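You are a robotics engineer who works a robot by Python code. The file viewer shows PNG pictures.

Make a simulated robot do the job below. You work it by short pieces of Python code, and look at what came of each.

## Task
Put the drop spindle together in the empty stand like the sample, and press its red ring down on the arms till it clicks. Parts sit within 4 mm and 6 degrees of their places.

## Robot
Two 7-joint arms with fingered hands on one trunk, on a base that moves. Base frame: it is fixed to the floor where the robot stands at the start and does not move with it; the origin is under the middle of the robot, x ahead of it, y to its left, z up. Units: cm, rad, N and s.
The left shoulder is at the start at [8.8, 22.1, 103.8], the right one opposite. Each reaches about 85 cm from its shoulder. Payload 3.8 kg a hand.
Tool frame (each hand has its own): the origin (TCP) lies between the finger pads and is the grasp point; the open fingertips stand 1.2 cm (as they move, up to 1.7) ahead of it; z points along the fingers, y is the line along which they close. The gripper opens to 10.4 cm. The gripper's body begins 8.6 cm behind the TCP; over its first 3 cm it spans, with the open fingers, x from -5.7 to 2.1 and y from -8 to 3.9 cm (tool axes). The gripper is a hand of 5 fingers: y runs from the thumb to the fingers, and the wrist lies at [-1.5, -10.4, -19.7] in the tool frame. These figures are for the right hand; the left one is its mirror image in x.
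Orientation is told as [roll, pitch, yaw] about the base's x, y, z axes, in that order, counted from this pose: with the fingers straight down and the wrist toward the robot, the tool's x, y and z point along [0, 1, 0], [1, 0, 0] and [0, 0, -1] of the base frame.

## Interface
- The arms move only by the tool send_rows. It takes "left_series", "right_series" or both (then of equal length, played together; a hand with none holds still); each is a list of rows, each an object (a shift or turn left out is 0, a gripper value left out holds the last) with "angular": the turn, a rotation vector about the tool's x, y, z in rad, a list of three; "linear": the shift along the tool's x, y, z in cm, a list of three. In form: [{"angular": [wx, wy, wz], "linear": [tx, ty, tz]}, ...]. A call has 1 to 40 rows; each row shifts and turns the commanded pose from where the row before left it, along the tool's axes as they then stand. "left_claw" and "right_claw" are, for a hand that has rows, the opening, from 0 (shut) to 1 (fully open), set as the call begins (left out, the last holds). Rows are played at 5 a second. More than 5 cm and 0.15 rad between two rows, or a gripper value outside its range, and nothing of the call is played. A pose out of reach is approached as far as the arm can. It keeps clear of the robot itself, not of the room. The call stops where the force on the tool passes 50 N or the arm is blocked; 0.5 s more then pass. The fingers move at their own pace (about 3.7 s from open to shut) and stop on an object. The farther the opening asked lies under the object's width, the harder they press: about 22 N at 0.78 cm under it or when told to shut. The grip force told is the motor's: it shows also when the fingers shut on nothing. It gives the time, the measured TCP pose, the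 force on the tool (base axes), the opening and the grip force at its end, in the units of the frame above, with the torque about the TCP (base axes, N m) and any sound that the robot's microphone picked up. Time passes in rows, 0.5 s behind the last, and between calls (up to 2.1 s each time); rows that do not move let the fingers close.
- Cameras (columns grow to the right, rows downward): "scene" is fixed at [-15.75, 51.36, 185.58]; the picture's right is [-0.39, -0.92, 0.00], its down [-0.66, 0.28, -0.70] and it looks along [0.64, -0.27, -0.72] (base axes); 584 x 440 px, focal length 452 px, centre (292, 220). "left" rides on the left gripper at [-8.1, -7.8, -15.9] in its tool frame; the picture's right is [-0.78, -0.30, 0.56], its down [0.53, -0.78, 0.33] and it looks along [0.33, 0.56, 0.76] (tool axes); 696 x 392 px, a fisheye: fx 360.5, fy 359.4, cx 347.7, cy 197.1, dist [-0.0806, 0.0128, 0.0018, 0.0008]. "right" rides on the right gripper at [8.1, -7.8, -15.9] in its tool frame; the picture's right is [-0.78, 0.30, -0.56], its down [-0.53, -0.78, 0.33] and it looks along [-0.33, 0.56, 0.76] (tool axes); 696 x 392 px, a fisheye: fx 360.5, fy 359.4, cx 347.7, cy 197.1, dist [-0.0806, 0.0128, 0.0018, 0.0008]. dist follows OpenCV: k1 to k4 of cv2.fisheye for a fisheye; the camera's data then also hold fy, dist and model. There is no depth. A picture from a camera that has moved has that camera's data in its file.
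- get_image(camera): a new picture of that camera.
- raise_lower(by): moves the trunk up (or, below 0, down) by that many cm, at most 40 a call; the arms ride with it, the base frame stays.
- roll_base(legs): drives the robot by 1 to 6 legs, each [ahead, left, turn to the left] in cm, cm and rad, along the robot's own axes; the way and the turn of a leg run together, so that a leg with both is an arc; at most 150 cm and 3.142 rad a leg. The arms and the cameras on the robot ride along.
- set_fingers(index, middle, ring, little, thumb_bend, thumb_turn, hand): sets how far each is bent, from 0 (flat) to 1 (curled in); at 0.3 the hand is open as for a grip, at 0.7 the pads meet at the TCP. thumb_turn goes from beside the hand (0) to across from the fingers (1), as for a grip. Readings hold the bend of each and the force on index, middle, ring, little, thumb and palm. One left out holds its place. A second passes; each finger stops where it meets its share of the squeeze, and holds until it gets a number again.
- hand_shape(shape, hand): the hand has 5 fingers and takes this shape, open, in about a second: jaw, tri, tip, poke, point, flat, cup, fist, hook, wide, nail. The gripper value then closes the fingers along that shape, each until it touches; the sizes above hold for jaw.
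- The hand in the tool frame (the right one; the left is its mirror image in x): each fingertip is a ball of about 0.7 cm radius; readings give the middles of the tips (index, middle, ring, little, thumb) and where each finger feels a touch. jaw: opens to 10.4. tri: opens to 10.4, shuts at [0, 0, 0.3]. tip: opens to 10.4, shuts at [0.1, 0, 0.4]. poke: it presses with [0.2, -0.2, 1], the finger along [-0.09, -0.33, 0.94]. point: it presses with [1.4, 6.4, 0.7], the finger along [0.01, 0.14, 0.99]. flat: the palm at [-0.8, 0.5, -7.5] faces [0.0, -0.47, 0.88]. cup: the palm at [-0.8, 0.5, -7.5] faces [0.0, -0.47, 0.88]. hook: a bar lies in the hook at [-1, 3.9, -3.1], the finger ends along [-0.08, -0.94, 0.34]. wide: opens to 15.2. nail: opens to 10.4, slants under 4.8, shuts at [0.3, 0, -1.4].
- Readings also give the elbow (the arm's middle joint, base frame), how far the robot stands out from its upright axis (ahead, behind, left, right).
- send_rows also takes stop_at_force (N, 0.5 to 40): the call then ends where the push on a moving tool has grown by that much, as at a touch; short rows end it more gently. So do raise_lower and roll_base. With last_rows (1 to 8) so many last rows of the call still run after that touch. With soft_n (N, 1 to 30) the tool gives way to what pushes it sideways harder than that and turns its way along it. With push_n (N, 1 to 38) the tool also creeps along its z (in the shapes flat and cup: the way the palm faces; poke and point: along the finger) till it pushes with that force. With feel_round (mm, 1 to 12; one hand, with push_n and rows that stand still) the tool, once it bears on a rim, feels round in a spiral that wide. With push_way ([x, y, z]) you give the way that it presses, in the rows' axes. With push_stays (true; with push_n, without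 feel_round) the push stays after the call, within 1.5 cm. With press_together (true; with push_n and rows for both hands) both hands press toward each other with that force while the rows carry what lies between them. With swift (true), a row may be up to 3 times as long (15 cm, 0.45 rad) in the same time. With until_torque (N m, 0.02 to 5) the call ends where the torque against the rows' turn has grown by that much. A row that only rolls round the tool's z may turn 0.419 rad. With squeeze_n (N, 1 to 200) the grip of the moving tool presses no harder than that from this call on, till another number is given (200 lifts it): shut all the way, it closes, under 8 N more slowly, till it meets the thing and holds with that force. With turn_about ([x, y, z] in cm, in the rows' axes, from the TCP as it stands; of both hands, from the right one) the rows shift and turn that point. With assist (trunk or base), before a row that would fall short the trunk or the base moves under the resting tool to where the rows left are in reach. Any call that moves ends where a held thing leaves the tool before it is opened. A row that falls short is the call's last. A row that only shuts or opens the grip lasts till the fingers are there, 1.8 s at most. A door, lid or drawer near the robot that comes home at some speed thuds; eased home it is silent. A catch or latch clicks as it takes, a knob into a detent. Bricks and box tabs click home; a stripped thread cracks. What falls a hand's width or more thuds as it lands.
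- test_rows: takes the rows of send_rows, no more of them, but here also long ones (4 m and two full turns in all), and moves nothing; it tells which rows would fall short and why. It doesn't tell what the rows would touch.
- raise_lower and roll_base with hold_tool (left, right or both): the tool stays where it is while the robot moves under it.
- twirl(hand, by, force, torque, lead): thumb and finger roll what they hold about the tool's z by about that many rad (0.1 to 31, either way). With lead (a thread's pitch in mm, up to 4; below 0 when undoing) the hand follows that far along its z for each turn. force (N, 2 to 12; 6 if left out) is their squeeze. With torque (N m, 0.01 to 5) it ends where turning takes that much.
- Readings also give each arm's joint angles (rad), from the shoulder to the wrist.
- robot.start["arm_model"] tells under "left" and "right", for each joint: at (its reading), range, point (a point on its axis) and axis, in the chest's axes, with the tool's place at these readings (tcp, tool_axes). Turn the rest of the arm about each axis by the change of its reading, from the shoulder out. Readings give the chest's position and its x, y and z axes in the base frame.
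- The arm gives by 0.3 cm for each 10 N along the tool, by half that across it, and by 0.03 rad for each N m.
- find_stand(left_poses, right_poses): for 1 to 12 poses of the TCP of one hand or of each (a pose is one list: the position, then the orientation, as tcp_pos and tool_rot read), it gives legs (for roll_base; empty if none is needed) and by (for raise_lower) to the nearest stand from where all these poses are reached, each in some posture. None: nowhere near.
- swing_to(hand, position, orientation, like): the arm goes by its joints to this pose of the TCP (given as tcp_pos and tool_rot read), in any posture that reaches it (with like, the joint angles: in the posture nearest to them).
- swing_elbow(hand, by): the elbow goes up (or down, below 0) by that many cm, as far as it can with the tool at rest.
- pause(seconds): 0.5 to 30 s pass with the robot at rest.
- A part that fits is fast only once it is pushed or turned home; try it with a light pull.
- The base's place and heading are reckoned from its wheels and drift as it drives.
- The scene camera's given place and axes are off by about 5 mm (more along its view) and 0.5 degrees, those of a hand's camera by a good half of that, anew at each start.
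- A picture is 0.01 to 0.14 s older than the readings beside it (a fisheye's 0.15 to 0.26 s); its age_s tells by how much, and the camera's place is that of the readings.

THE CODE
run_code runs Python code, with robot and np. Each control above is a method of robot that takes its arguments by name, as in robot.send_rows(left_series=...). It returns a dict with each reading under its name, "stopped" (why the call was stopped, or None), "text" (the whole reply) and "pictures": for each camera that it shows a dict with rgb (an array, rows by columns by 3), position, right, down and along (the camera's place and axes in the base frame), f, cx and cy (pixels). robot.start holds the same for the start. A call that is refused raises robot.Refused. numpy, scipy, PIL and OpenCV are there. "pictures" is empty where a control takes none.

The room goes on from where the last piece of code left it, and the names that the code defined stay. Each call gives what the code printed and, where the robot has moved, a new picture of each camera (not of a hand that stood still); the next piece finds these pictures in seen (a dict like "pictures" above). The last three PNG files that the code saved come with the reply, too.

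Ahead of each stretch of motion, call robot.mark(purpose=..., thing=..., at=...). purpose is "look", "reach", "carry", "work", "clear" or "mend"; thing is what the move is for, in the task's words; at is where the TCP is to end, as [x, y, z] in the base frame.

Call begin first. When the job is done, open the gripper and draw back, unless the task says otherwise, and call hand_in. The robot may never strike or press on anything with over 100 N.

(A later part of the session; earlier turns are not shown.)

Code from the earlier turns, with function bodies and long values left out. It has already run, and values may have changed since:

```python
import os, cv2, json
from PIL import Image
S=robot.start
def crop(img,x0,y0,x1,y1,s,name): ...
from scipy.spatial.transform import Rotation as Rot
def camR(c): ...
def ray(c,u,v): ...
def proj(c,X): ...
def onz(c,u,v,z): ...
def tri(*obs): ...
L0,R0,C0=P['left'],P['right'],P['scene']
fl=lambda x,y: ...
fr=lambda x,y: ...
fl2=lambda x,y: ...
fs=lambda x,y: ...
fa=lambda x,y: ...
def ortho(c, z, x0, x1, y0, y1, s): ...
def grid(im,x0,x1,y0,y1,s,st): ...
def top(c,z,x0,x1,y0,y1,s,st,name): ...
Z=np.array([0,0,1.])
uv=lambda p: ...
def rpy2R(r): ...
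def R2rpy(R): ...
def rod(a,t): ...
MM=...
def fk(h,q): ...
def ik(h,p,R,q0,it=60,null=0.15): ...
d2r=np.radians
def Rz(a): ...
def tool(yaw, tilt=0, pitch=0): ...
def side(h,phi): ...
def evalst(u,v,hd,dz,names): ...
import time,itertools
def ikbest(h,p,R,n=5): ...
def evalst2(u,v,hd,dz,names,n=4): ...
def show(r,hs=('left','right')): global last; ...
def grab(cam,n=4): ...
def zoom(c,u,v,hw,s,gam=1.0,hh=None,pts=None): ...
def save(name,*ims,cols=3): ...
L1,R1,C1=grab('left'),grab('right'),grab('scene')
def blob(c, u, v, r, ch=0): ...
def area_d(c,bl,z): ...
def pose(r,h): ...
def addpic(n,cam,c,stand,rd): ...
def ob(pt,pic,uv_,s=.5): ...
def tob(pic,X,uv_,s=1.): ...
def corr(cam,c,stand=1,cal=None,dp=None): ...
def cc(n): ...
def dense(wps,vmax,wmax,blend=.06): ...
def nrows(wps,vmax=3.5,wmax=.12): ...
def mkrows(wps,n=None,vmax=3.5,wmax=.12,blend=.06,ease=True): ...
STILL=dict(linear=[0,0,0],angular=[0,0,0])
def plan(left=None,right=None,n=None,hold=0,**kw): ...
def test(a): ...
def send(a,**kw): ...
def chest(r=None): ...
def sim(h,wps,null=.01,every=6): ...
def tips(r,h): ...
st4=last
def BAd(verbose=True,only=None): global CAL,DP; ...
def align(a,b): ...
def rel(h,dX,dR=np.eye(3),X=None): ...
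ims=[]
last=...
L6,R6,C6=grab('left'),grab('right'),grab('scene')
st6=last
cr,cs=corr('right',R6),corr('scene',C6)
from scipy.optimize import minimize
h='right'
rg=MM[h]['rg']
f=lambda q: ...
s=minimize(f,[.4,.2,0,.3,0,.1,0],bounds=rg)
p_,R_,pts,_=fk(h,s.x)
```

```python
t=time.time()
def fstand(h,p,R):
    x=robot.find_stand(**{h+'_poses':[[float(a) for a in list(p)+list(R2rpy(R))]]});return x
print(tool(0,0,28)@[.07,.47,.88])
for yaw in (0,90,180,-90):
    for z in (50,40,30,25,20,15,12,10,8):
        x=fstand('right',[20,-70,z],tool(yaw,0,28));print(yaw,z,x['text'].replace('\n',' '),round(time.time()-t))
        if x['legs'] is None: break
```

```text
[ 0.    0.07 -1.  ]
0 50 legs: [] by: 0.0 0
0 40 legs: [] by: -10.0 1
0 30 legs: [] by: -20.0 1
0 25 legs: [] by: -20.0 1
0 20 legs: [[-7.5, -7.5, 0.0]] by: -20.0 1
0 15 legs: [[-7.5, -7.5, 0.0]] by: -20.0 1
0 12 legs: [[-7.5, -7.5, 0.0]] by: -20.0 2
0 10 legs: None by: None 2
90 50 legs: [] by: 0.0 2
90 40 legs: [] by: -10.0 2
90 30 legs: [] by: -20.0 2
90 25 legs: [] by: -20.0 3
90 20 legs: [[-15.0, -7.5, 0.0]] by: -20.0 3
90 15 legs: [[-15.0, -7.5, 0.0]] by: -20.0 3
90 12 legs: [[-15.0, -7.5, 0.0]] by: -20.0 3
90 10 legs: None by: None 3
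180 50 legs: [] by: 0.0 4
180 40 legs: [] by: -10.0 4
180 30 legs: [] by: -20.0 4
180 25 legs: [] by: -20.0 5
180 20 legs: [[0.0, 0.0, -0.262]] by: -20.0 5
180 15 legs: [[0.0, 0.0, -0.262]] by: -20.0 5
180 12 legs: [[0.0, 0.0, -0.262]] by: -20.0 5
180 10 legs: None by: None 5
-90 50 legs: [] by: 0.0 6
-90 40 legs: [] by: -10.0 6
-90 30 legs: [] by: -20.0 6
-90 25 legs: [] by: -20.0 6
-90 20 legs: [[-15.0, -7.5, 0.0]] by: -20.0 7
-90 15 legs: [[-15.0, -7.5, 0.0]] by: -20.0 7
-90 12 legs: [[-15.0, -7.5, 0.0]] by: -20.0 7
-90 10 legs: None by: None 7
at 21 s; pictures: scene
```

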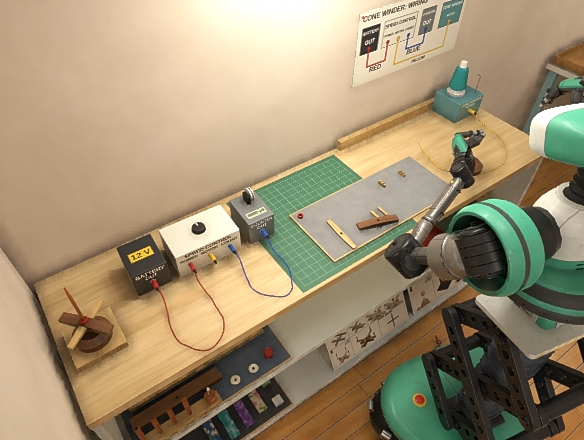

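```python
c=cc('R4');p,R=pose(st4,'left')
def onplane(c,u,v,p0,n):
    o,d=ray(c,u,v);return o+d*((p0-o)@n)/(d@n)
for n,a,b in [('PIP',(190,23),(327.5,189.5)),('DIP',(207,40),(358,218.5)),('thumbIP',(181,67.5),(358,279))]:
    X,e=tri((c,*a),(cc('L4'),*b));print(n,R.T@(X-p),e)
print('MCP',R.T@(onplane(c,153,9,p+R@[-1.5,0,0],R[:,0])-p))
# side view in the tool's y-z plane
def planeview(c,o,ex,ey,w,h,s):
    a=(np.arange(int(w*s))+.5)/s-w/2;b=(np.arange(int(h*s))+.5)/s-h/2;A,B=np.meshgrid(a,b)
    q=proj(c,o+A.reshape(-1,1)*ex-B.reshape(-1,1)*ey).astype(np.float32)
    return cv2.remap(c['rgb'],q[:,0].reshape(A.shape),q[:,1].reshape(A.shape),cv2.INTER_CUBIC)
im=planeview(c,p+R@[-1.2,0,-8],R[:,2],R[:,1],24,16,40);Image.fromarray(grid((255*(im/255.)**.6).astype(np.uint8),-8,8,-4,20,40,2)).save('a.png')
save('b.png',zoom(R1,60,330,64,6,.7),zoom(L1,630,350,64,6,.7))
save('c.png',zoom(C0,490,370,96,5,.7,hh=72),zoom(C6,440,380,96,5,.7,hh=72),cols=1)
```

```text
PIP [-1.82  2.56 -3.54] [0.06, 0.06]
DIP [-1.7   1.67 -1.15] [0.01, 0.01]
thumbIP [-0.84 -1.69 -1.86] [0.03, 0.03]
MCP [-1.5   2.74 -7.87]
at 21 s; pictures: a.png, b.png, c.png
```

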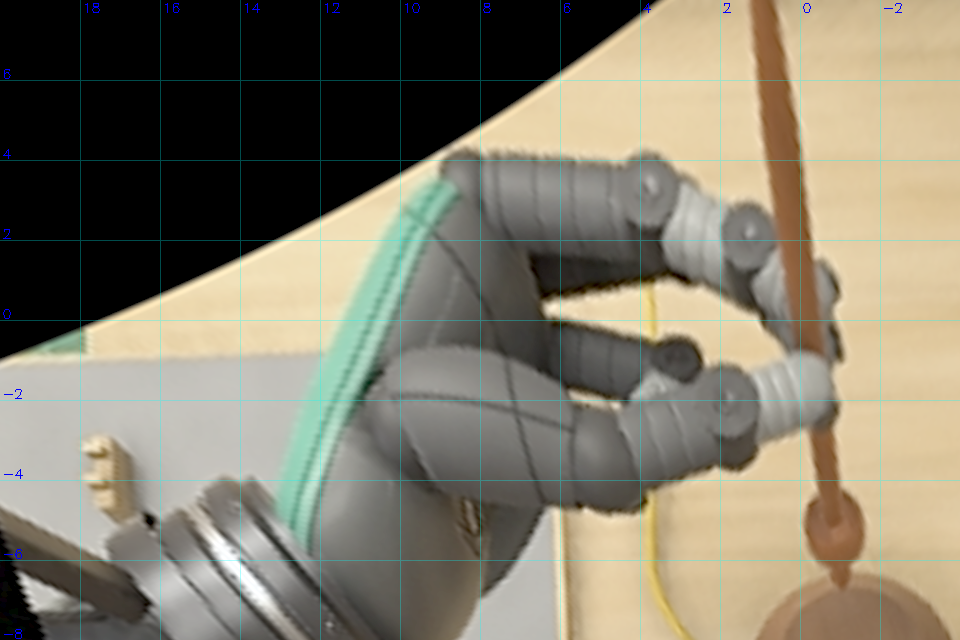

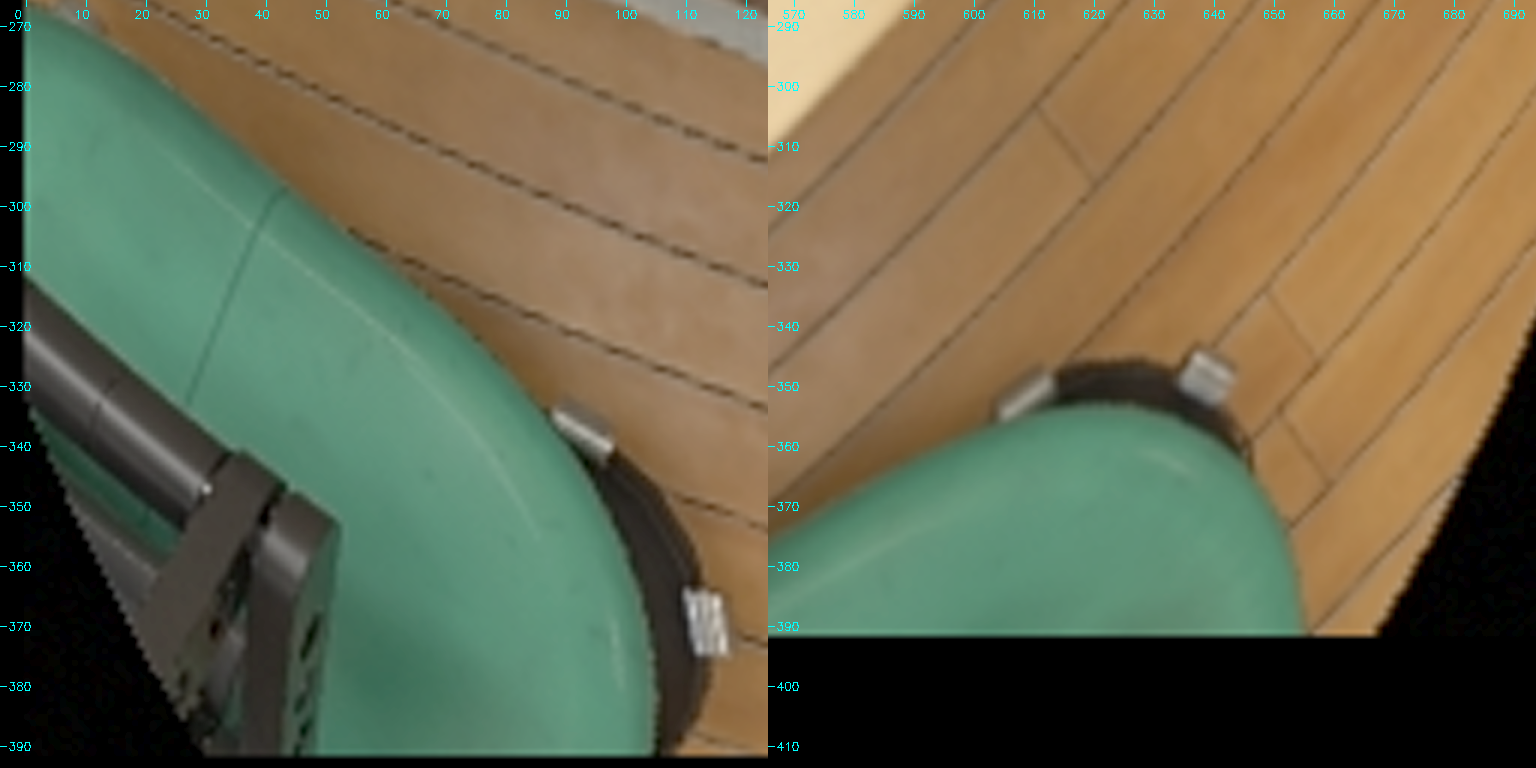

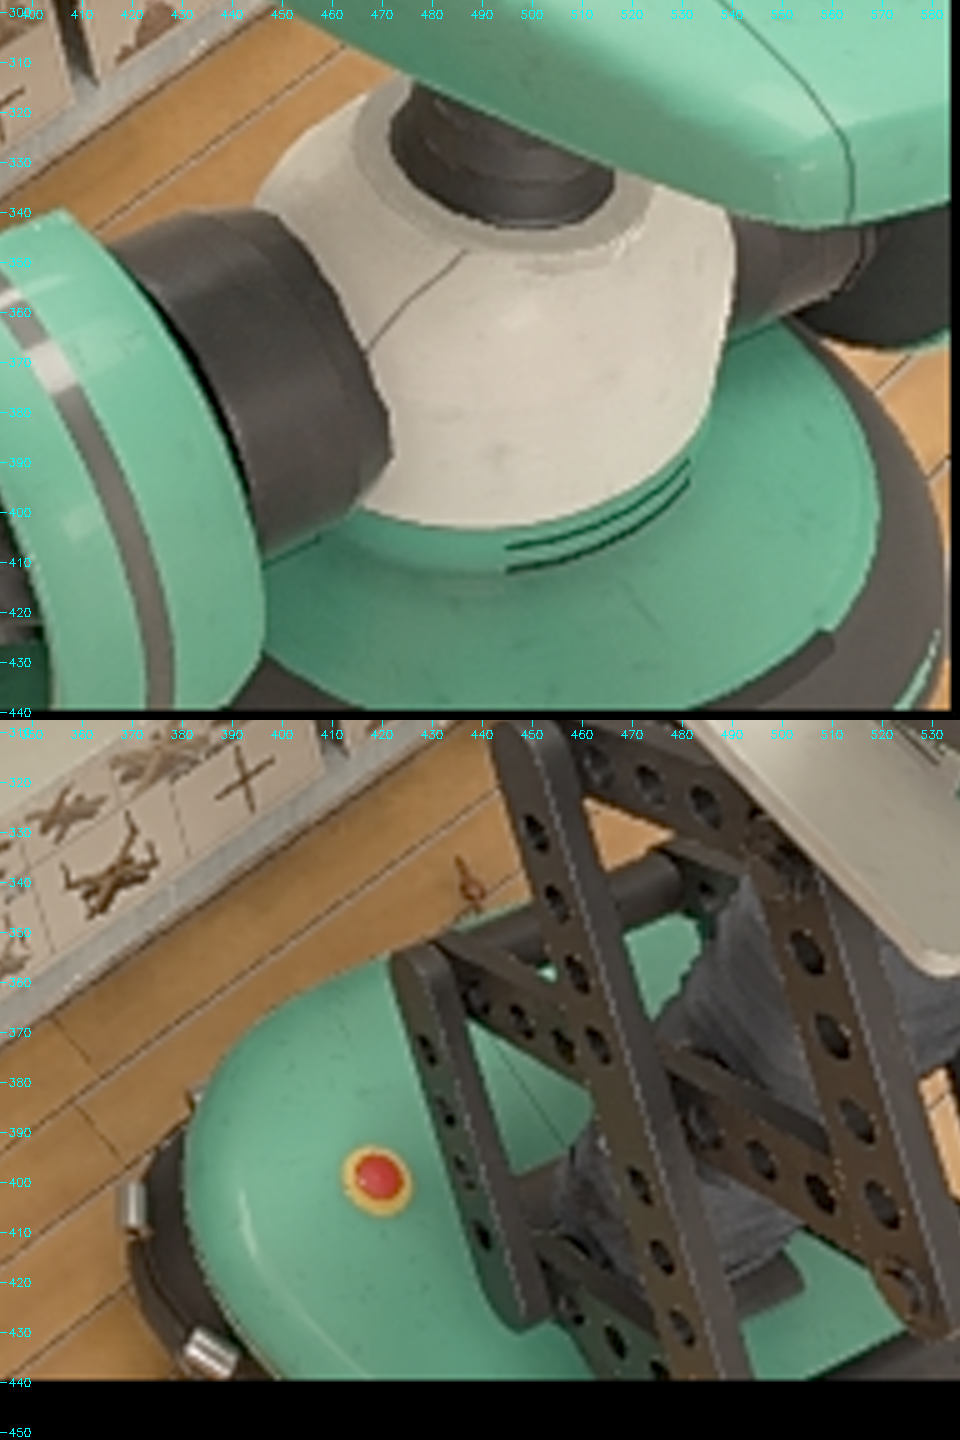

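```python
B0=np.array([18.81,-29.74,0])
for a,b in [((93,337),(609,351.5)),((113.5,369.5),(639,348.5))]:
    X,e=tri((cc('R1'),*a),(cc('L1'),*b));print('roller rel',X-B0,e)
for z in (10,15,20):
    print(z,[ (onz(cc('R1'),*q,z)-B0)[:2] for q in [(43,296),(70,317),(88,337),(100,360),(105,385)]])
top(cc('R1'),0,-10,90,-130,0,9,10,'a.png')
top(corr('scene',C6),0,-10,110,-130,60,6,10,'b.png')
def longrow(h,p1,R1_,r=None):
    p,R=pose(r or last,h);return dict(linear=[float(a) for a in R.T@(np.array(p1)-p)],angular=[float(a) for a in Rot.from_matrix(R.T@R1_).as_rotvec()])
for z in (12,9,7,5):
    x=robot.test_rows(right_series=[longrow('right',B0+[20,-36,z],tool(0,0,28))]);print(z,x['text'])
```

```text
roller rel [ 21.31 -18.01  17.37] [0.2, 0.2]
roller rel [ 15.77 -27.46  17.77] [0.15, 0.15]
10 [array([21.83,  3.95]), array([21.82, -7.68]), array([ 19.67, -15.84]), array([ 15.04, -22.26]), array([  8.01, -26.59])]
15 [array([22.34,  2.56]), array([22.33, -8.57]), array([ 20.27, -16.38]), array([ 15.84, -22.52]), array([  9.11, -26.66])]
20 [array([22.85,  1.18]), array([22.84, -9.46]), array([ 20.87, -16.91]), array([ 16.64, -22.78]), array([ 10.21, -26.74])]
12 right hand would fall short: row 1 (row 1: the arm is stretched; short by 23.7 cm and 0.105 rad; the last pose is in reach with the trunk moved by -20.0 cm; with assist the robot looks for a place from which the rows are in reach)
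right fingertips at the last pose, as now bent (base frame): [[43.8, -65.1, 9.0], [43.9, -66.8, 8.9], [44.0, -68.5, 9.2], [44.8, -70.0, 11.0], [33.5, -65.7, 14.6]]
9 right hand would fall short: row 1 (row 1: the arm is stretched; short by 26.8 cm and 0.14 rad; the last pose is in reach with the trunk moved by -20.0 cm; with assist the robot looks for a place from which the rows are in reach)
right fingertips at the last pose, as now bent (base frame): [[43.8, -65.1, 6.0], [43.9, -66.8, 5.9], [44.0, -68.5, 6.2], [44.8, -70.0, 8.0], [33.5, -65.7, 11.6]]
7 right hand would fall short: row 1 (row 1: the arm is stretched; short by 29.1 cm and 0.122 rad; no clear posture reaches the last pose from here; with assist the robot looks for a place from which the rows are in reach)
right fingertips at the last pose, as now bent (base frame): [[43.8, -65.1, 4.0], [43.8, -66.8, 3.9], [44.0, -68.5, 4.2], [44.8, -70.0, 6.0], [33.5, -65.7, 9.6]]
5 right hand would fall short: row 1 (row 1: the arm is stretched; short by 31.0 cm and 0.14 rad; no clear posture reaches the last pose from here; with assist the robot looks for a place from which the rows are in reach)
right fingertips at the last pose, as now bent (base frame): [[43.8, -65.1, 2.0], [43.8, -66.8, 1.9], [44.0, -68.5, 2.2], [44.8, -70.0, 4.0], [33.5, -65.7, 7.6]]
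at 21 s; pictures: scene, a.png, b.png
```

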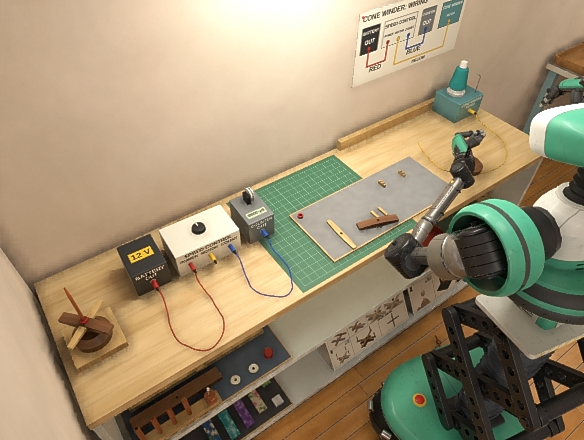

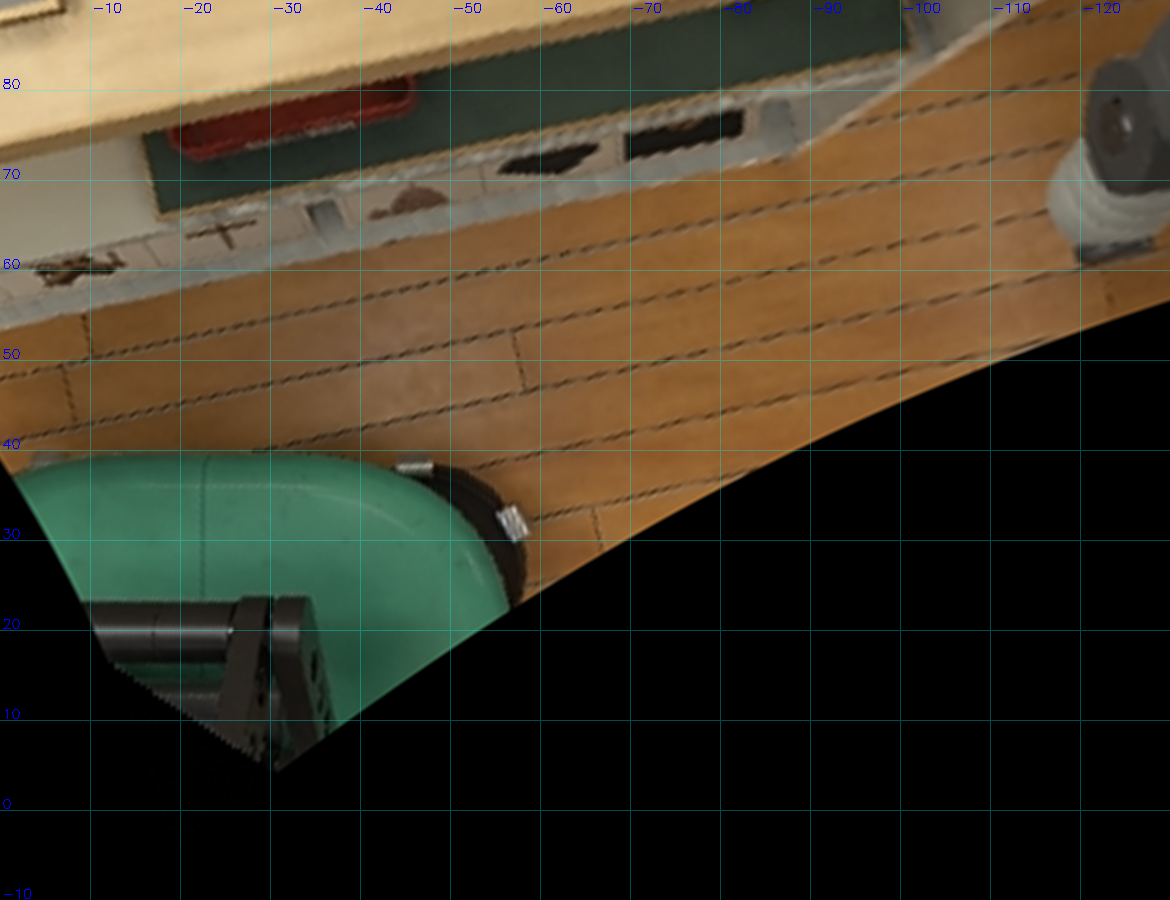

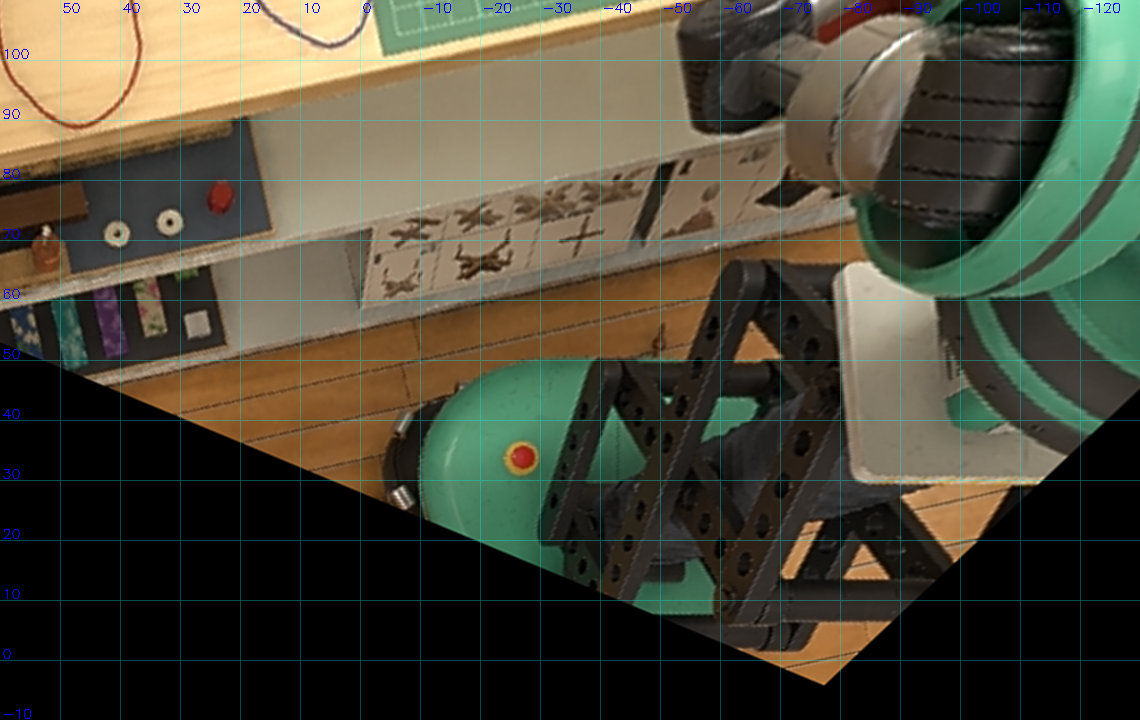

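```python
WR=np.array([-1.5,-10.4,-19.7])
def hang(h,sh,az,off,yaw,ang=44.,rad=26.3,L=62.0):
    # pose with the fingertip point F on the stretched line from the shoulder
    sx=1 if h=='right' else -1;W=WR*[sx,1,1];F=W+np.array([.4*sx,rad*np.sin(d2r(ang)),rad*np.cos(d2r(ang))])
    T=L+rad;d=np.r_[off*np.cos(d2r(az)),off*np.sin(d2r(az)),-np.sqrt(T*T-off*off)]/T
    R=tool(yaw,0,ang);x=R[:,0];dd=d-(d@x)*x;R=align(-Z,dd)@R   # keep tool x level
    w=sh+d*L;p=w-R@W;return p,R,p+R@F
sh20=B0+[12.7,-22.2,91.7]
for yaw in (-112,-90,-135):
  for az in (-20,-40,-60,-80,-100,-120):
    for off in (8,10,12,14,16,18,20):
        p,R,F=hang('right',sh20,az,off,yaw);x=robot.test_rows(right_series=[longrow('right',p,R)])
        if 'trunk moved' in x['text']: print(yaw,az,off,'tip rel',F-B0);break
    else: print(yaw,az,'none')
```

```text
-112 -20 14 tip rel [ 22.36 -25.58   4.18]
-112 -40 12 tip rel [ 19.11 -28.8    4.  ]
-112 -60 12 tip rel [ 16.45 -31.7    4.07]
-112 -80 14 tip rel [ 13.45 -35.32   4.42]
-112 -100 16 tip rel [  9.37 -37.74   4.84]
-112 -120 none
-90 -20 18 tip rel [ 24.98 -28.39   4.77]
-90 -40 16 tip rel [ 21.71 -32.51   4.61]
-90 -60 16 tip rel [ 18.72 -36.07   4.75]
-90 -80 16 tip rel [ 15.05 -37.96   4.85]
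-90 -100 20 tip rel [ 10.66 -41.9    5.67]
-90 -120 none
-135 -20 14 tip rel [ 23.48 -24.59   4.24]
-135 -40 12 tip rel [ 19.66 -27.68   3.98]
-135 -60 12 tip rel [ 16.54 -30.44   3.99]
-135 -80 12 tip rel [ 12.99 -32.24   4.06]
-135 -100 14 tip rel [  8.85 -34.59   4.41]
-135 -120 16 tip rel [  4.11 -35.47   4.83]
at 21 s; pictures: scene
```

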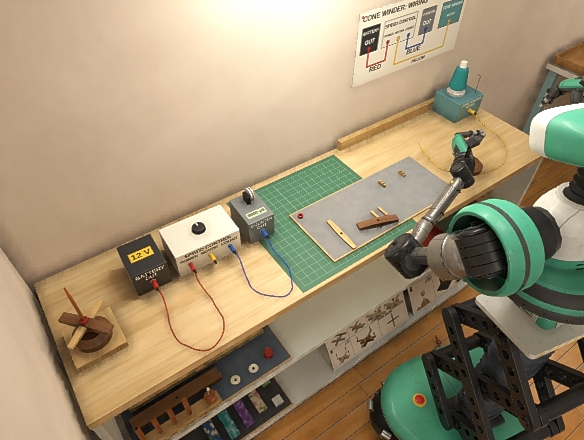

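```python
def inchest(c,r):
    cp_,Rc=chest(r);d=dict(c);d['position']=Rc.T@(c['position']-cp_)
    for k in('right','down','along'):d[k]=Rc.T@c[k]
    return d
save('a.png',zoom(C0,500,290,84,4,.8),zoom(C6,550,140,42,8,.8))
lowc=np.array([10.25,0,89.8]);lowR=rod([0,1,0],.463)
for a,b in [((440,293),(545,157)),((425,250),(529,130)),((440,233),(540,112))]:
    X,e=tri((inchest(C0,S),*a),(inchest(C6,st6),*b));print('head',X,e,'low',lowc+lowR@X)
FT=WR+[.4,26.3*np.sin(d2r(44)),26.3*np.cos(d2r(44))];print(FT)
Rh=tool(-112,0,44);ph=B0+[20,-35,33]-Rh@FT
wr=[(B0+[40,-46,72],tool(-45,0,35)),(ph,Rh)]
sim('right',wr,every=8)
Rl=tool(-35,0,25);pl=B0+[42,12,127]
wl=[(pl,Rl)];sim('left',wl,every=10)
a=plan(left=wl,right=wr);print(len(a['left_series']));test(a)
q=np.array([1.5,.8,-.8,2,1,-1,.5]);q,e,m,pts=ik('left',lowR.T@(pl-B0-[0,0,23]-lowc),lowR.T@Rl,q,null=.01);print(q,e,m,pts@lowR.T+lowc)
```

```text
head [ 8.03  8.87 16.52] [0.03, 0.03] low [ 24.82   8.87 101.  ]
head [17.32  4.81 17.87] [0.84, 0.84] low [33.73  4.81 98.05]
head [19.36  0.13 19.59] [0.38, 0.38] low [36.32  0.13 98.68]
[-1.1   7.87 -0.78]
   8 [ 0.71  1.8  -0.63  2.11  1.47 -1.11  0.8 ] e0.000 m0.41 elbow [  4.73 -83.76 120.57] wrist [ 37.31 -80.91 116.68]
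   16 [ 0.55  1.49 -0.75  1.76  1.33 -1.14  0.93] e0.000 m0.75 elbow [  9.05 -84.8  112.02] wrist [ 40.24 -86.54 101.59]
   24 [ 0.41  1.26 -0.86  1.51  1.25 -1.    1.24] e0.000 m1.00 elbow [ 10.52 -83.24 105.02] wrist [ 37.8  -86.28  86.82]
   32 [ 0.21  1.02 -0.93  1.36  1.07 -0.72  1.78] e0.000 m1.15 elbow [  9.46 -79.54  98.17] wrist [ 30.8  -79.31  73.09]
   40 [ 0.13  0.57 -0.9   0.82  1.04 -0.42  1.98] e0.000 m0.79 elbow [ 10.27 -69.61  89.38] wrist [ 23.68 -71.33  59.35]
   10 [ 1.4   0.58 -1.31  1.91  0.78 -0.61  1.94] e0.000 m0.60 elbow [ 48.64  -4.65 108.08] wrist [ 53.89 -36.8  112.97]
   20 [ 1.76  0.72 -1.28  1.87  1.61 -0.99  1.19] e0.000 m0.65 elbow [ 48.19  -1.01 117.24] wrist [ 56.64 -31.21 127.29]
   30 [ 1.99  0.66 -1.21  1.64  1.86 -1.54  0.78] e0.000 m0.46 elbow [ 47.61  -2.3  123.18] wrist [ 57.46 -28.96 139.82]
   40 [ 2.26  0.57 -1.3   1.41  1.92 -1.98  0.39] e0.000 m0.02 elbow [ 45.5   -4.29 129.6 ] wrist [ 55.92 -28.54 149.29]
25
every row is in reach
left fingertips at the last pose, as now bent (base frame): [[60.3, -18.3, 126.6], [61.4, -17.0, 126.6], [63.8, -16.7, 132.7], [64.5, -15.9, 133.2], [60.3, -17.2, 127.1]]
right fingertips at the last pose, as now bent (base frame): [[41.3, -63.3, 33.7], [39.7, -62.6, 33.5], [38.0, -62.2, 33.8], [36.2, -62.8, 35.3], [43.8, -55.3, 41.9]]
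[ 2.8   0.65 -1.34  1.57  2.17 -2.01  0.56] 3.603214213542453e-16 0.0005522392328201065 [[ 13.81  15.22  88.04]
 [ 13.81  22.12  88.04]
 [ 18.84  27.41  92.88]
 [ 31.37  37.46 105.87]
 [ 35.9   31.14 113.51]
 [ 41.93  13.87 126.29]
 [ 42.87  13.22 120.92]]
at 21 s; pictures: scene, a.png
```

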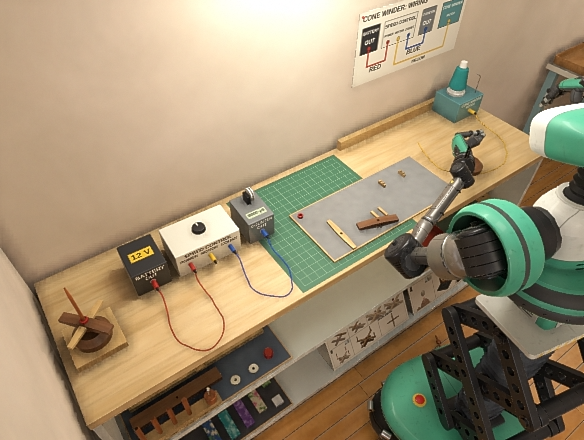

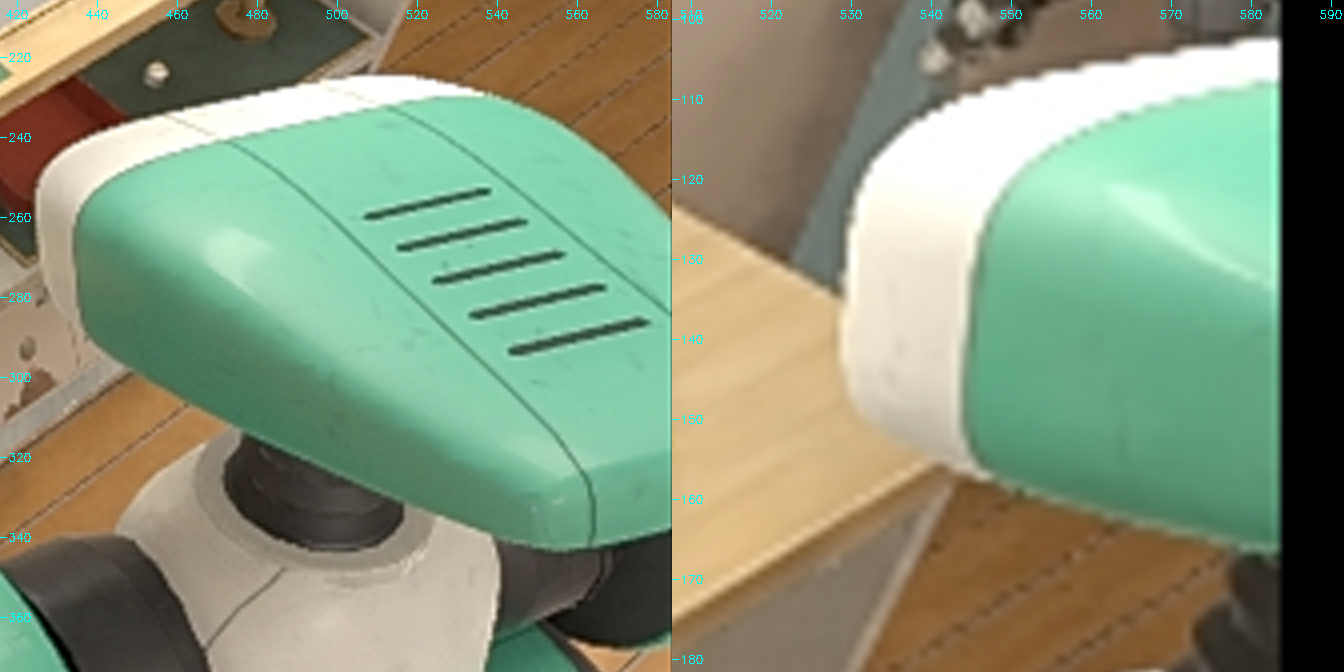

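```python
for pr,Rl in [([48,0,126],tool(-20,-50,10)),([50,-5,124],tool(-10,-55,10)),([50,0,124],tool(-20,-35,25)),([50,-8,124],tool(0,-60,0))]:
    q=np.array([1.9,.7,-1.3,1.8,1.5,-1,1.]);q,e,m,pts=ik('left',lowR.T@(np.array(pr)-[0,0,23]-lowc),lowR.T@Rl,q,null=.01);print(q,e,m,(pts@lowR.T+lowc)[[3,5]])
robot.mark(purpose='mend',thing='spindle shaft',at=[49,-48,3])
r=robot.roll_base(legs=[[-9,0,0],[-1.6,7.9,.172]]);show(r)
```

```text
[ 2.16  0.73 -0.88  1.79  2.   -1.34  1.12] 5.088898637472036e-16 0.6655508746774479 [[ 36.59  39.96  92.96]
 [ 47.45  18.54 115.51]]
[ 2.13  0.69 -0.94  1.89  1.78 -1.16  1.39] 3.2455304544938533e-16 0.62302651788649 [[ 37.52  38.93  92.15]
 [ 46.41  14.17 111.95]]
[ 2.32  0.5  -1.03  1.42  2.07 -1.68  0.9 ] 4.4257251166025683e-16 0.33078194182891285 [[ 39.12  33.94  97.06]
 [ 53.73  13.55 118.4 ]]
[ 2.19  0.67 -1.01  2.11  1.31 -1.14  1.96] 8.12455802052681e-16 0.39831726545450064 [[ 37.66  38.41  93.3 ]
 [ 39.55   9.83 109.56]]
t 23.8 stopped None
left tcp_pos=[64.48, -34.89, 99.25] tool_rot=[-1.56, 0.056, 0.355] contact_force=[0.7, -0.1, -0.2] ft_torque=[0.03, -0.02, 0.02] grip_width=0.0 finger_force=3.3 shape=tri bend=[0.7, 0.71, 0.99, 0.99, 0.7, 1.0] finger forces=[0.1, 0.1, 0.0, 0.0, 0.0, 0.1] fingertips=[[-0.89, -0.08, 0.36], [0.89, 0.16, 0.37], [2.54, -0.57, -6.09], [3.69, -0.64, -6.62], [0.07, -0.67, 0.28]] joint angles=[0.785, 0.127, -1.044, 1.607, -0.274, -0.454, 2.48] elbow=[26.67, 4.83, 92.76]
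right tcp_pos=[54.63, -50.75, 110.9] tool_rot=[0.001, -0.001, 0.169] contact_force=[0.0, -0.8, 0.3] ft_torque=[-0.01, 0.01, 0.0] grip_width=10.36 finger_force=0.1 shape=jaw bend=[0.3, 0.3, 0.3, 0.3, 0.3, 0.97] finger forces=[0.0, 0.0, 0.0, 0.0, 0.0, 0.1] fingertips=[[0.59, 5.81, 0.25], [-1.11, 5.92, 0.42], [-2.79, 5.89, -0.04], [-4.31, 5.68, -1.83], [0.07, -5.87, 0.23]] joint angles=[0.902, 1.822, -0.351, 2.166, 1.658, -1.246, 0.522] elbow=[17.98, -71.74, 121.75]
trunk travel left (down, up)=[-23.0, 22.7] robot x, y, heading=[7.04, -22.11, 0.167] stands out=[57.9, 38.0, 34.6, 58.1] chest position=[8.17, -22.04, 115.72] chest axes=[[0.9765, 0.1674, -0.1355], [-0.1687, 0.9857, 0.0013], [0.1338, 0.0216, 0.9908]]
at 24 s; pictures: scene, right, left
```

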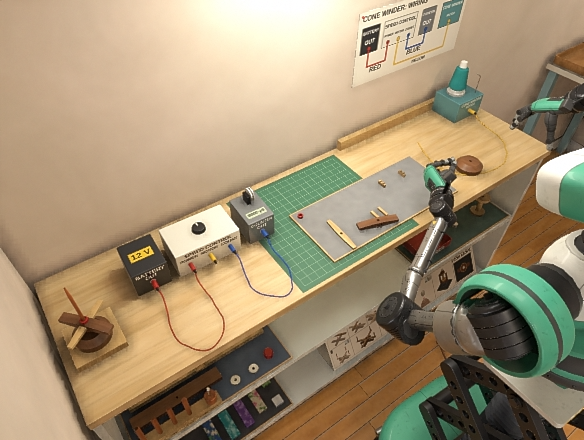

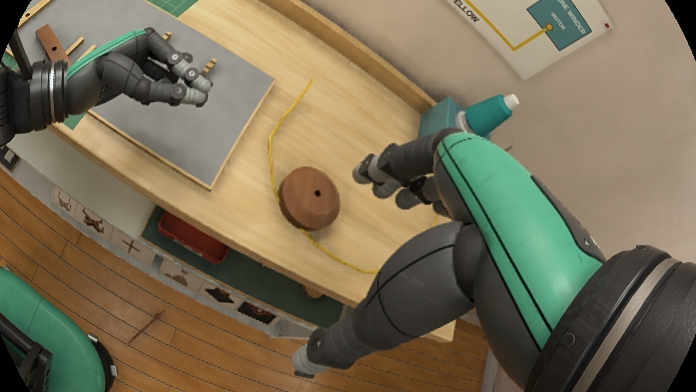

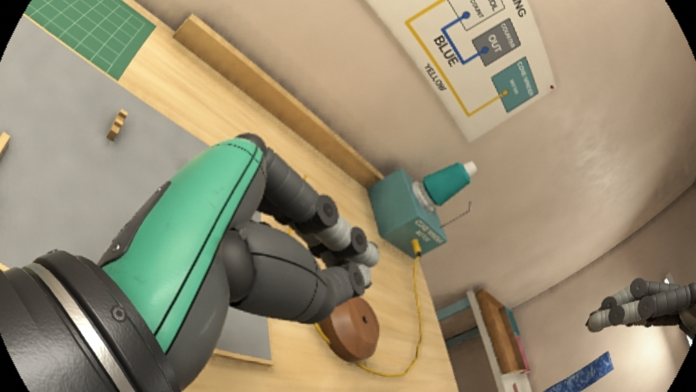

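```python
def base(r=None):
    r=r or last;b=r['robot x, y, heading'];ay=r['chest axes'][1];return np.array([b[0],b[1],0]),np.degrees(np.arctan2(-ay[0],ay[1]))
def W(pr,R): b,hd=base();return b+Rz(hd)@np.array(pr,float),Rz(hd)@R
R7=grab('right');cr=corr('right',R7);print('floor shaft',onz(cr,164,309.5,1.3),onz(cr,128,342.5,.2));save('a.png',zoom(R7,146,326,30,12,.7))
wr=[W([40,-46,72],tool(-45,0,35)),W(np.array([20,-35,33])-Rh@FT,Rh)];wl=[W([48,0,130],tool(-20,-40,18))]
a=plan(left=wl,right=wr);t_=robot.test_rows(**a);print(t_['text'])
if t_['text'].startswith('every'):
    r=send(a,left_claw=.35)
    if not r['stopped']:
        r=robot.raise_lower(by=-23);show(r)
```

```text
floor shaft [ 55.49 -49.58   1.3 ] [ 36.97 -45.78   0.2 ]
every row is in reach
left fingertips at the last pose, as now bent (base frame): [[53.9, -14.7, 130.4], [54.3, -13.4, 129.1], [56.5, -8.4, 133.0], [56.8, -7.2, 132.6], [53.4, -13.7, 129.9]]
right fingertips at the last pose, as now bent (base frame): [[34.7, -51.3, 33.7], [33.0, -51.0, 33.6], [31.3, -50.9, 33.8], [29.6, -51.7, 35.4], [35.9, -43.1, 41.9]]
t 29.4 stopped None
left tcp_pos=[54.2, -13.81, 130.09] tool_rot=[-0.726, 0.241, -0.388] contact_force=[-0.5, 0.0, 0.0] ft_torque=[-0.02, 0.04, -0.02] grip_width=3.46 finger_force=0.2 shape=tri bend=[0.55, 0.56, 0.95, 0.96, 0.58, 1.0] finger forces=[0.0, 0.1, 0.0, 0.1, 0.0, 0.0] fingertips=[[-0.87, 2.62, 0.44], [0.87, 2.55, 0.39], [2.53, -0.7, -5.63], [3.62, -0.76, -6.23], [0.03, -2.6, 0.31]] joint angles=[2.115, 0.499, -1.244, 1.21, 2.168, -1.511, 0.717] elbow=[30.29, 16.01, 126.9]
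right tcp_pos=[35.03, -47.53, 37.97] tool_rot=[0.002, 0.769, -1.784] contact_force=[-0.2, -0.3, 0.2] ft_torque=[-0.01, -0.02, 0.03] grip_width=10.36 finger_force=0.1 shape=jaw bend=[0.3, 0.3, 0.3, 0.3, 0.3, 0.97] finger forces=[0.0, 0.1, 0.0, 0.0, 0.0, 0.0] fingertips=[[0.59, 5.81, 0.25], [-1.11, 5.92, 0.42], [-2.79, 5.89, -0.04], [-4.31, 5.68, -1.83], [0.07, -5.87, 0.23]] joint angles=[0.112, 0.593, -0.911, 0.852, 1.031, -0.41, 2.007] elbow=[19.44, -56.72, 89.71]
left joints allow a turn about the tool's z of=[1.571, -1.047] right joints allow a turn about the tool's z of=[0.524, -1.047] trunk travel left (down, up)=[-23.0, 22.7] robot x, y, heading=[7.04, -22.12, 0.167] stands out=[56.2, 38.0, 41.2, 43.4] chest position=[8.03, -21.87, 115.77] chest axes=[[0.9766, 0.1672, -0.1354], [-0.1687, 0.9857, 0.0001], [0.1335, 0.0228, 0.9908]]
t 32.8 stopped None
left tcp_pos=[54.08, -13.77, 107.21] tool_rot=[-0.724, 0.236, -0.389] contact_force=[-0.1, 0.6, -1.5] ft_torque=[0.0, 0.0, -0.02] grip_width=3.46 finger_force=0.0 shape=tri bend=[0.55, 0.56, 0.95, 0.96, 0.58, 1.0] finger forces=[0.0, 0.1, 0.0, 0.0, 0.0, 0.0] fingertips=[[-0.87, 2.62, 0.44], [0.87, 2.55, 0.39], [2.53, -0.7, -5.63], [3.62, -0.76, -6.23], [0.03, -2.6, 0.31]] joint angles=[2.272, 0.332, -0.557, 1.478, 1.799, -1.876, 1.145] elbow=[44.2, 14.79, 94.1]
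right tcp_pos=[35.08, -47.46, 14.93] tool_rot=[0.003, 0.771, -1.782] contact_force=[0.0, 0.9, 0.5] ft_torque=[0.03, 0.02, 0.06] grip_width=10.36 finger_force=0.1 shape=jaw bend=[0.3, 0.3, 0.3, 0.3, 0.3, 0.97] finger forces=[0.1, 0.1, 0.0, 0.0, 0.0, 0.1] fingertips=[[0.59, 5.81, 0.25], [-1.11, 5.92, 0.42], [-2.79, 5.89, -0.04], [-4.31, 5.68, -1.83], [0.07, -5.87, 0.23]] joint angles=[-0.113, 0.449, -0.143, 1.344, 0.63, -0.609, 1.84] elbow=[14.42, -55.51, 64.38]
trunk travel left (down, up)=[0.0, 45.6] robot x, y, heading=[7.02, -22.12, 0.167] stands out=[56.0, 38.0, 37.7, 40.6] chest position=[18.95, -20.0, 89.08] chest axes=[[0.8466, 0.145, -0.5121], [-0.1688, 0.9857, 0.0], [0.5048, 0.0864, 0.8589]]
at 33 s; pictures: scene, right, left, a.png
```

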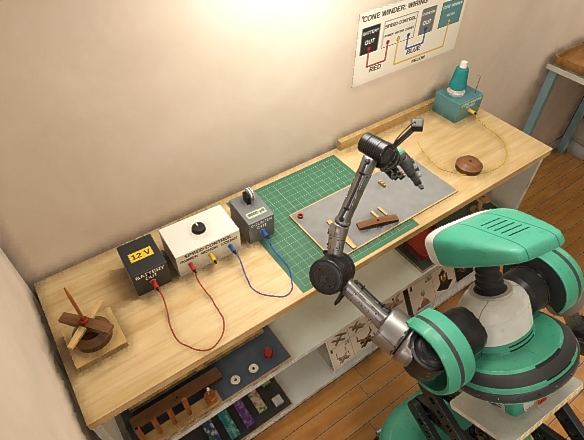

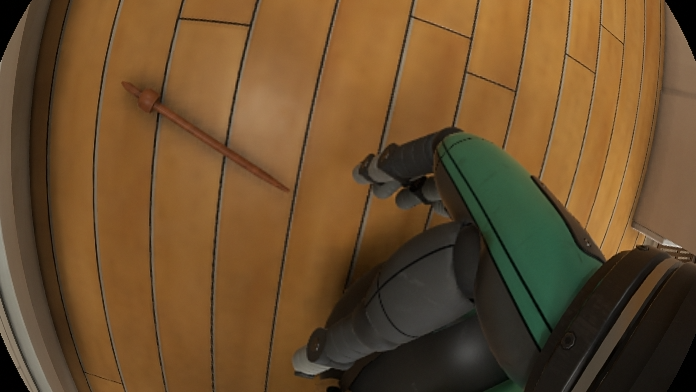

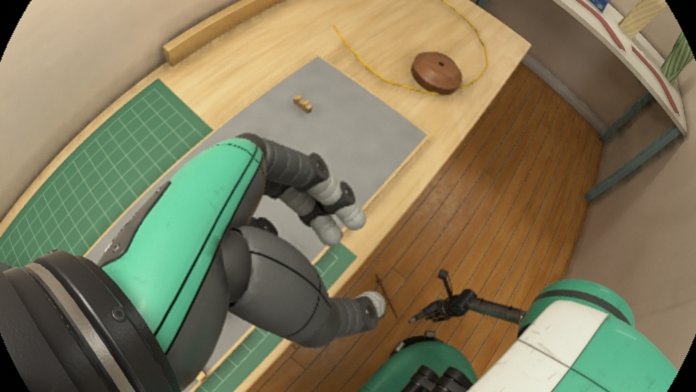

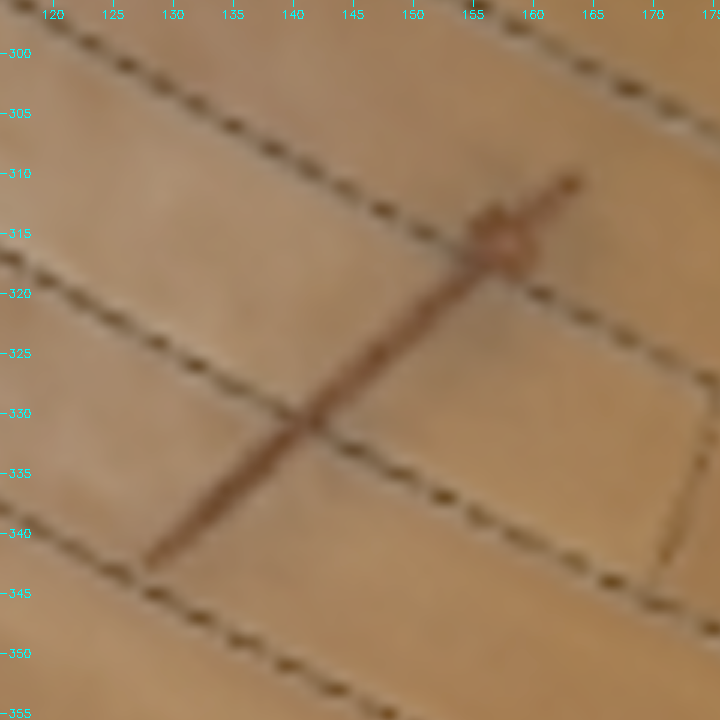

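```python
r=robot.swing_elbow(hand='left',by=7);show(r,['left'])
r=robot.set_fingers(hand='right',index=.26,middle=.03,ring=.26,little=.5,thumb_bend=.6);show(r,['right'])
R8,L8=grab('right'),grab('left');st8=last
for f in r['right_fingertips']:
    d=np.array(f)-WR;print(f,np.hypot(d[1],d[2]),np.degrees(np.arctan2(d[1],d[2])))
print(tips(r,'right'))
cr=corr('right',R8)
save('a.png',zoom(cr,390,160,70,7,.55,pts=tips(r,'right')))
save('b.png',zoom(cr,140,95,25,10,.6),zoom(cr,280,185,25,10,.6),zoom(L8,410,300,50,6,.6))
```

```text
t 34.2 stopped None
left tcp_pos=[54.16, -13.83, 106.95] tool_rot=[-0.727, 0.238, -0.392] contact_force=[-0.9, -0.1, 0.1] ft_torque=[0.0, 0.04, 0.01] grip_width=3.46 finger_force=0.1 shape=tri bend=[0.55, 0.56, 0.95, 0.96, 0.58, 1.0] finger forces=[0.1, 0.0, 0.0, 0.0, 0.0, 0.0] fingertips=[[-0.87, 2.62, 0.44], [0.87, 2.55, 0.39], [2.53, -0.7, -5.63], [3.62, -0.76, -6.23], [0.03, -2.6, 0.31]] joint angles=[2.63, 0.618, -1.168, 1.48, 2.255, -1.525, 0.97] elbow=[37.03, 20.37, 100.98]
trunk travel left (down, up)=[0.0, 45.6] robot x, y, heading=[7.04, -22.11, 0.167] stands out=[56.2, 38.0, 44.5, 40.6] chest position=[18.87, -20.05, 89.07] chest axes=[[0.8472, 0.145, -0.5111], [-0.1687, 0.9857, 0.0], [0.5038, 0.0862, 0.8595]]
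t 35.4 stopped None
right tcp_pos=[34.96, -47.36, 14.97] tool_rot=[0.002, 0.768, -1.785] contact_force=[-0.3, 0.3, 0.1] mean force=[0.01, -0.03, -0.31] ft_torque=[-0.03, 0.03, 0.01] grip_width=6.73 finger_force=0.1 shape=fingers bend=[0.28, 0.1, 0.26, 0.43, 0.6, 0.97] finger forces=[0.1, 0.0, 0.0, 0.0, 0.1, 0.1] fingertips=[[0.66, 6.02, 0.25], [-1.16, 9.35, -0.93], [-2.82, 6.55, -0.08], [-4.38, 4.33, -1.39], [0.59, -2.17, 0.3]] joint angles=[-0.112, 0.447, -0.147, 1.335, 0.632, -0.606, 1.84] elbow=[14.69, -55.57, 64.24]
trunk travel left (down, up)=[0.0, 45.6] robot x, y, heading=[7.04, -22.12, 0.167] stands out=[56.2, 38.0, 44.5, 40.6] chest position=[18.87, -20.05, 89.07] chest axes=[[0.8472, 0.145, -0.5111], [-0.1687, 0.9857, 0.0], [0.5038, 0.0862, 0.8595]]
[0.66, 6.02, 0.25] 25.83832231395839 39.456349406925106
[-1.16, 9.35, -0.93] 27.246566756198845 46.457366409191955
[-2.82, 6.55, -0.08] 25.92772454343034 40.824206317110445
[-4.38, 4.33, -1.39] 23.499553187241666 38.81592715794839
[0.59, -2.17, 0.3] 21.627133420774932 22.36716601177419
[[ 34.72 -51.56  10.61]
 [ 32.26 -54.31   9.14]
 [ 31.19 -51.41  10.47]
 [ 29.81 -50.41  12.96]
 [ 35.91 -45.76  16.26]]
at 35 s; pictures: scene, right, a.png, b.png
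```

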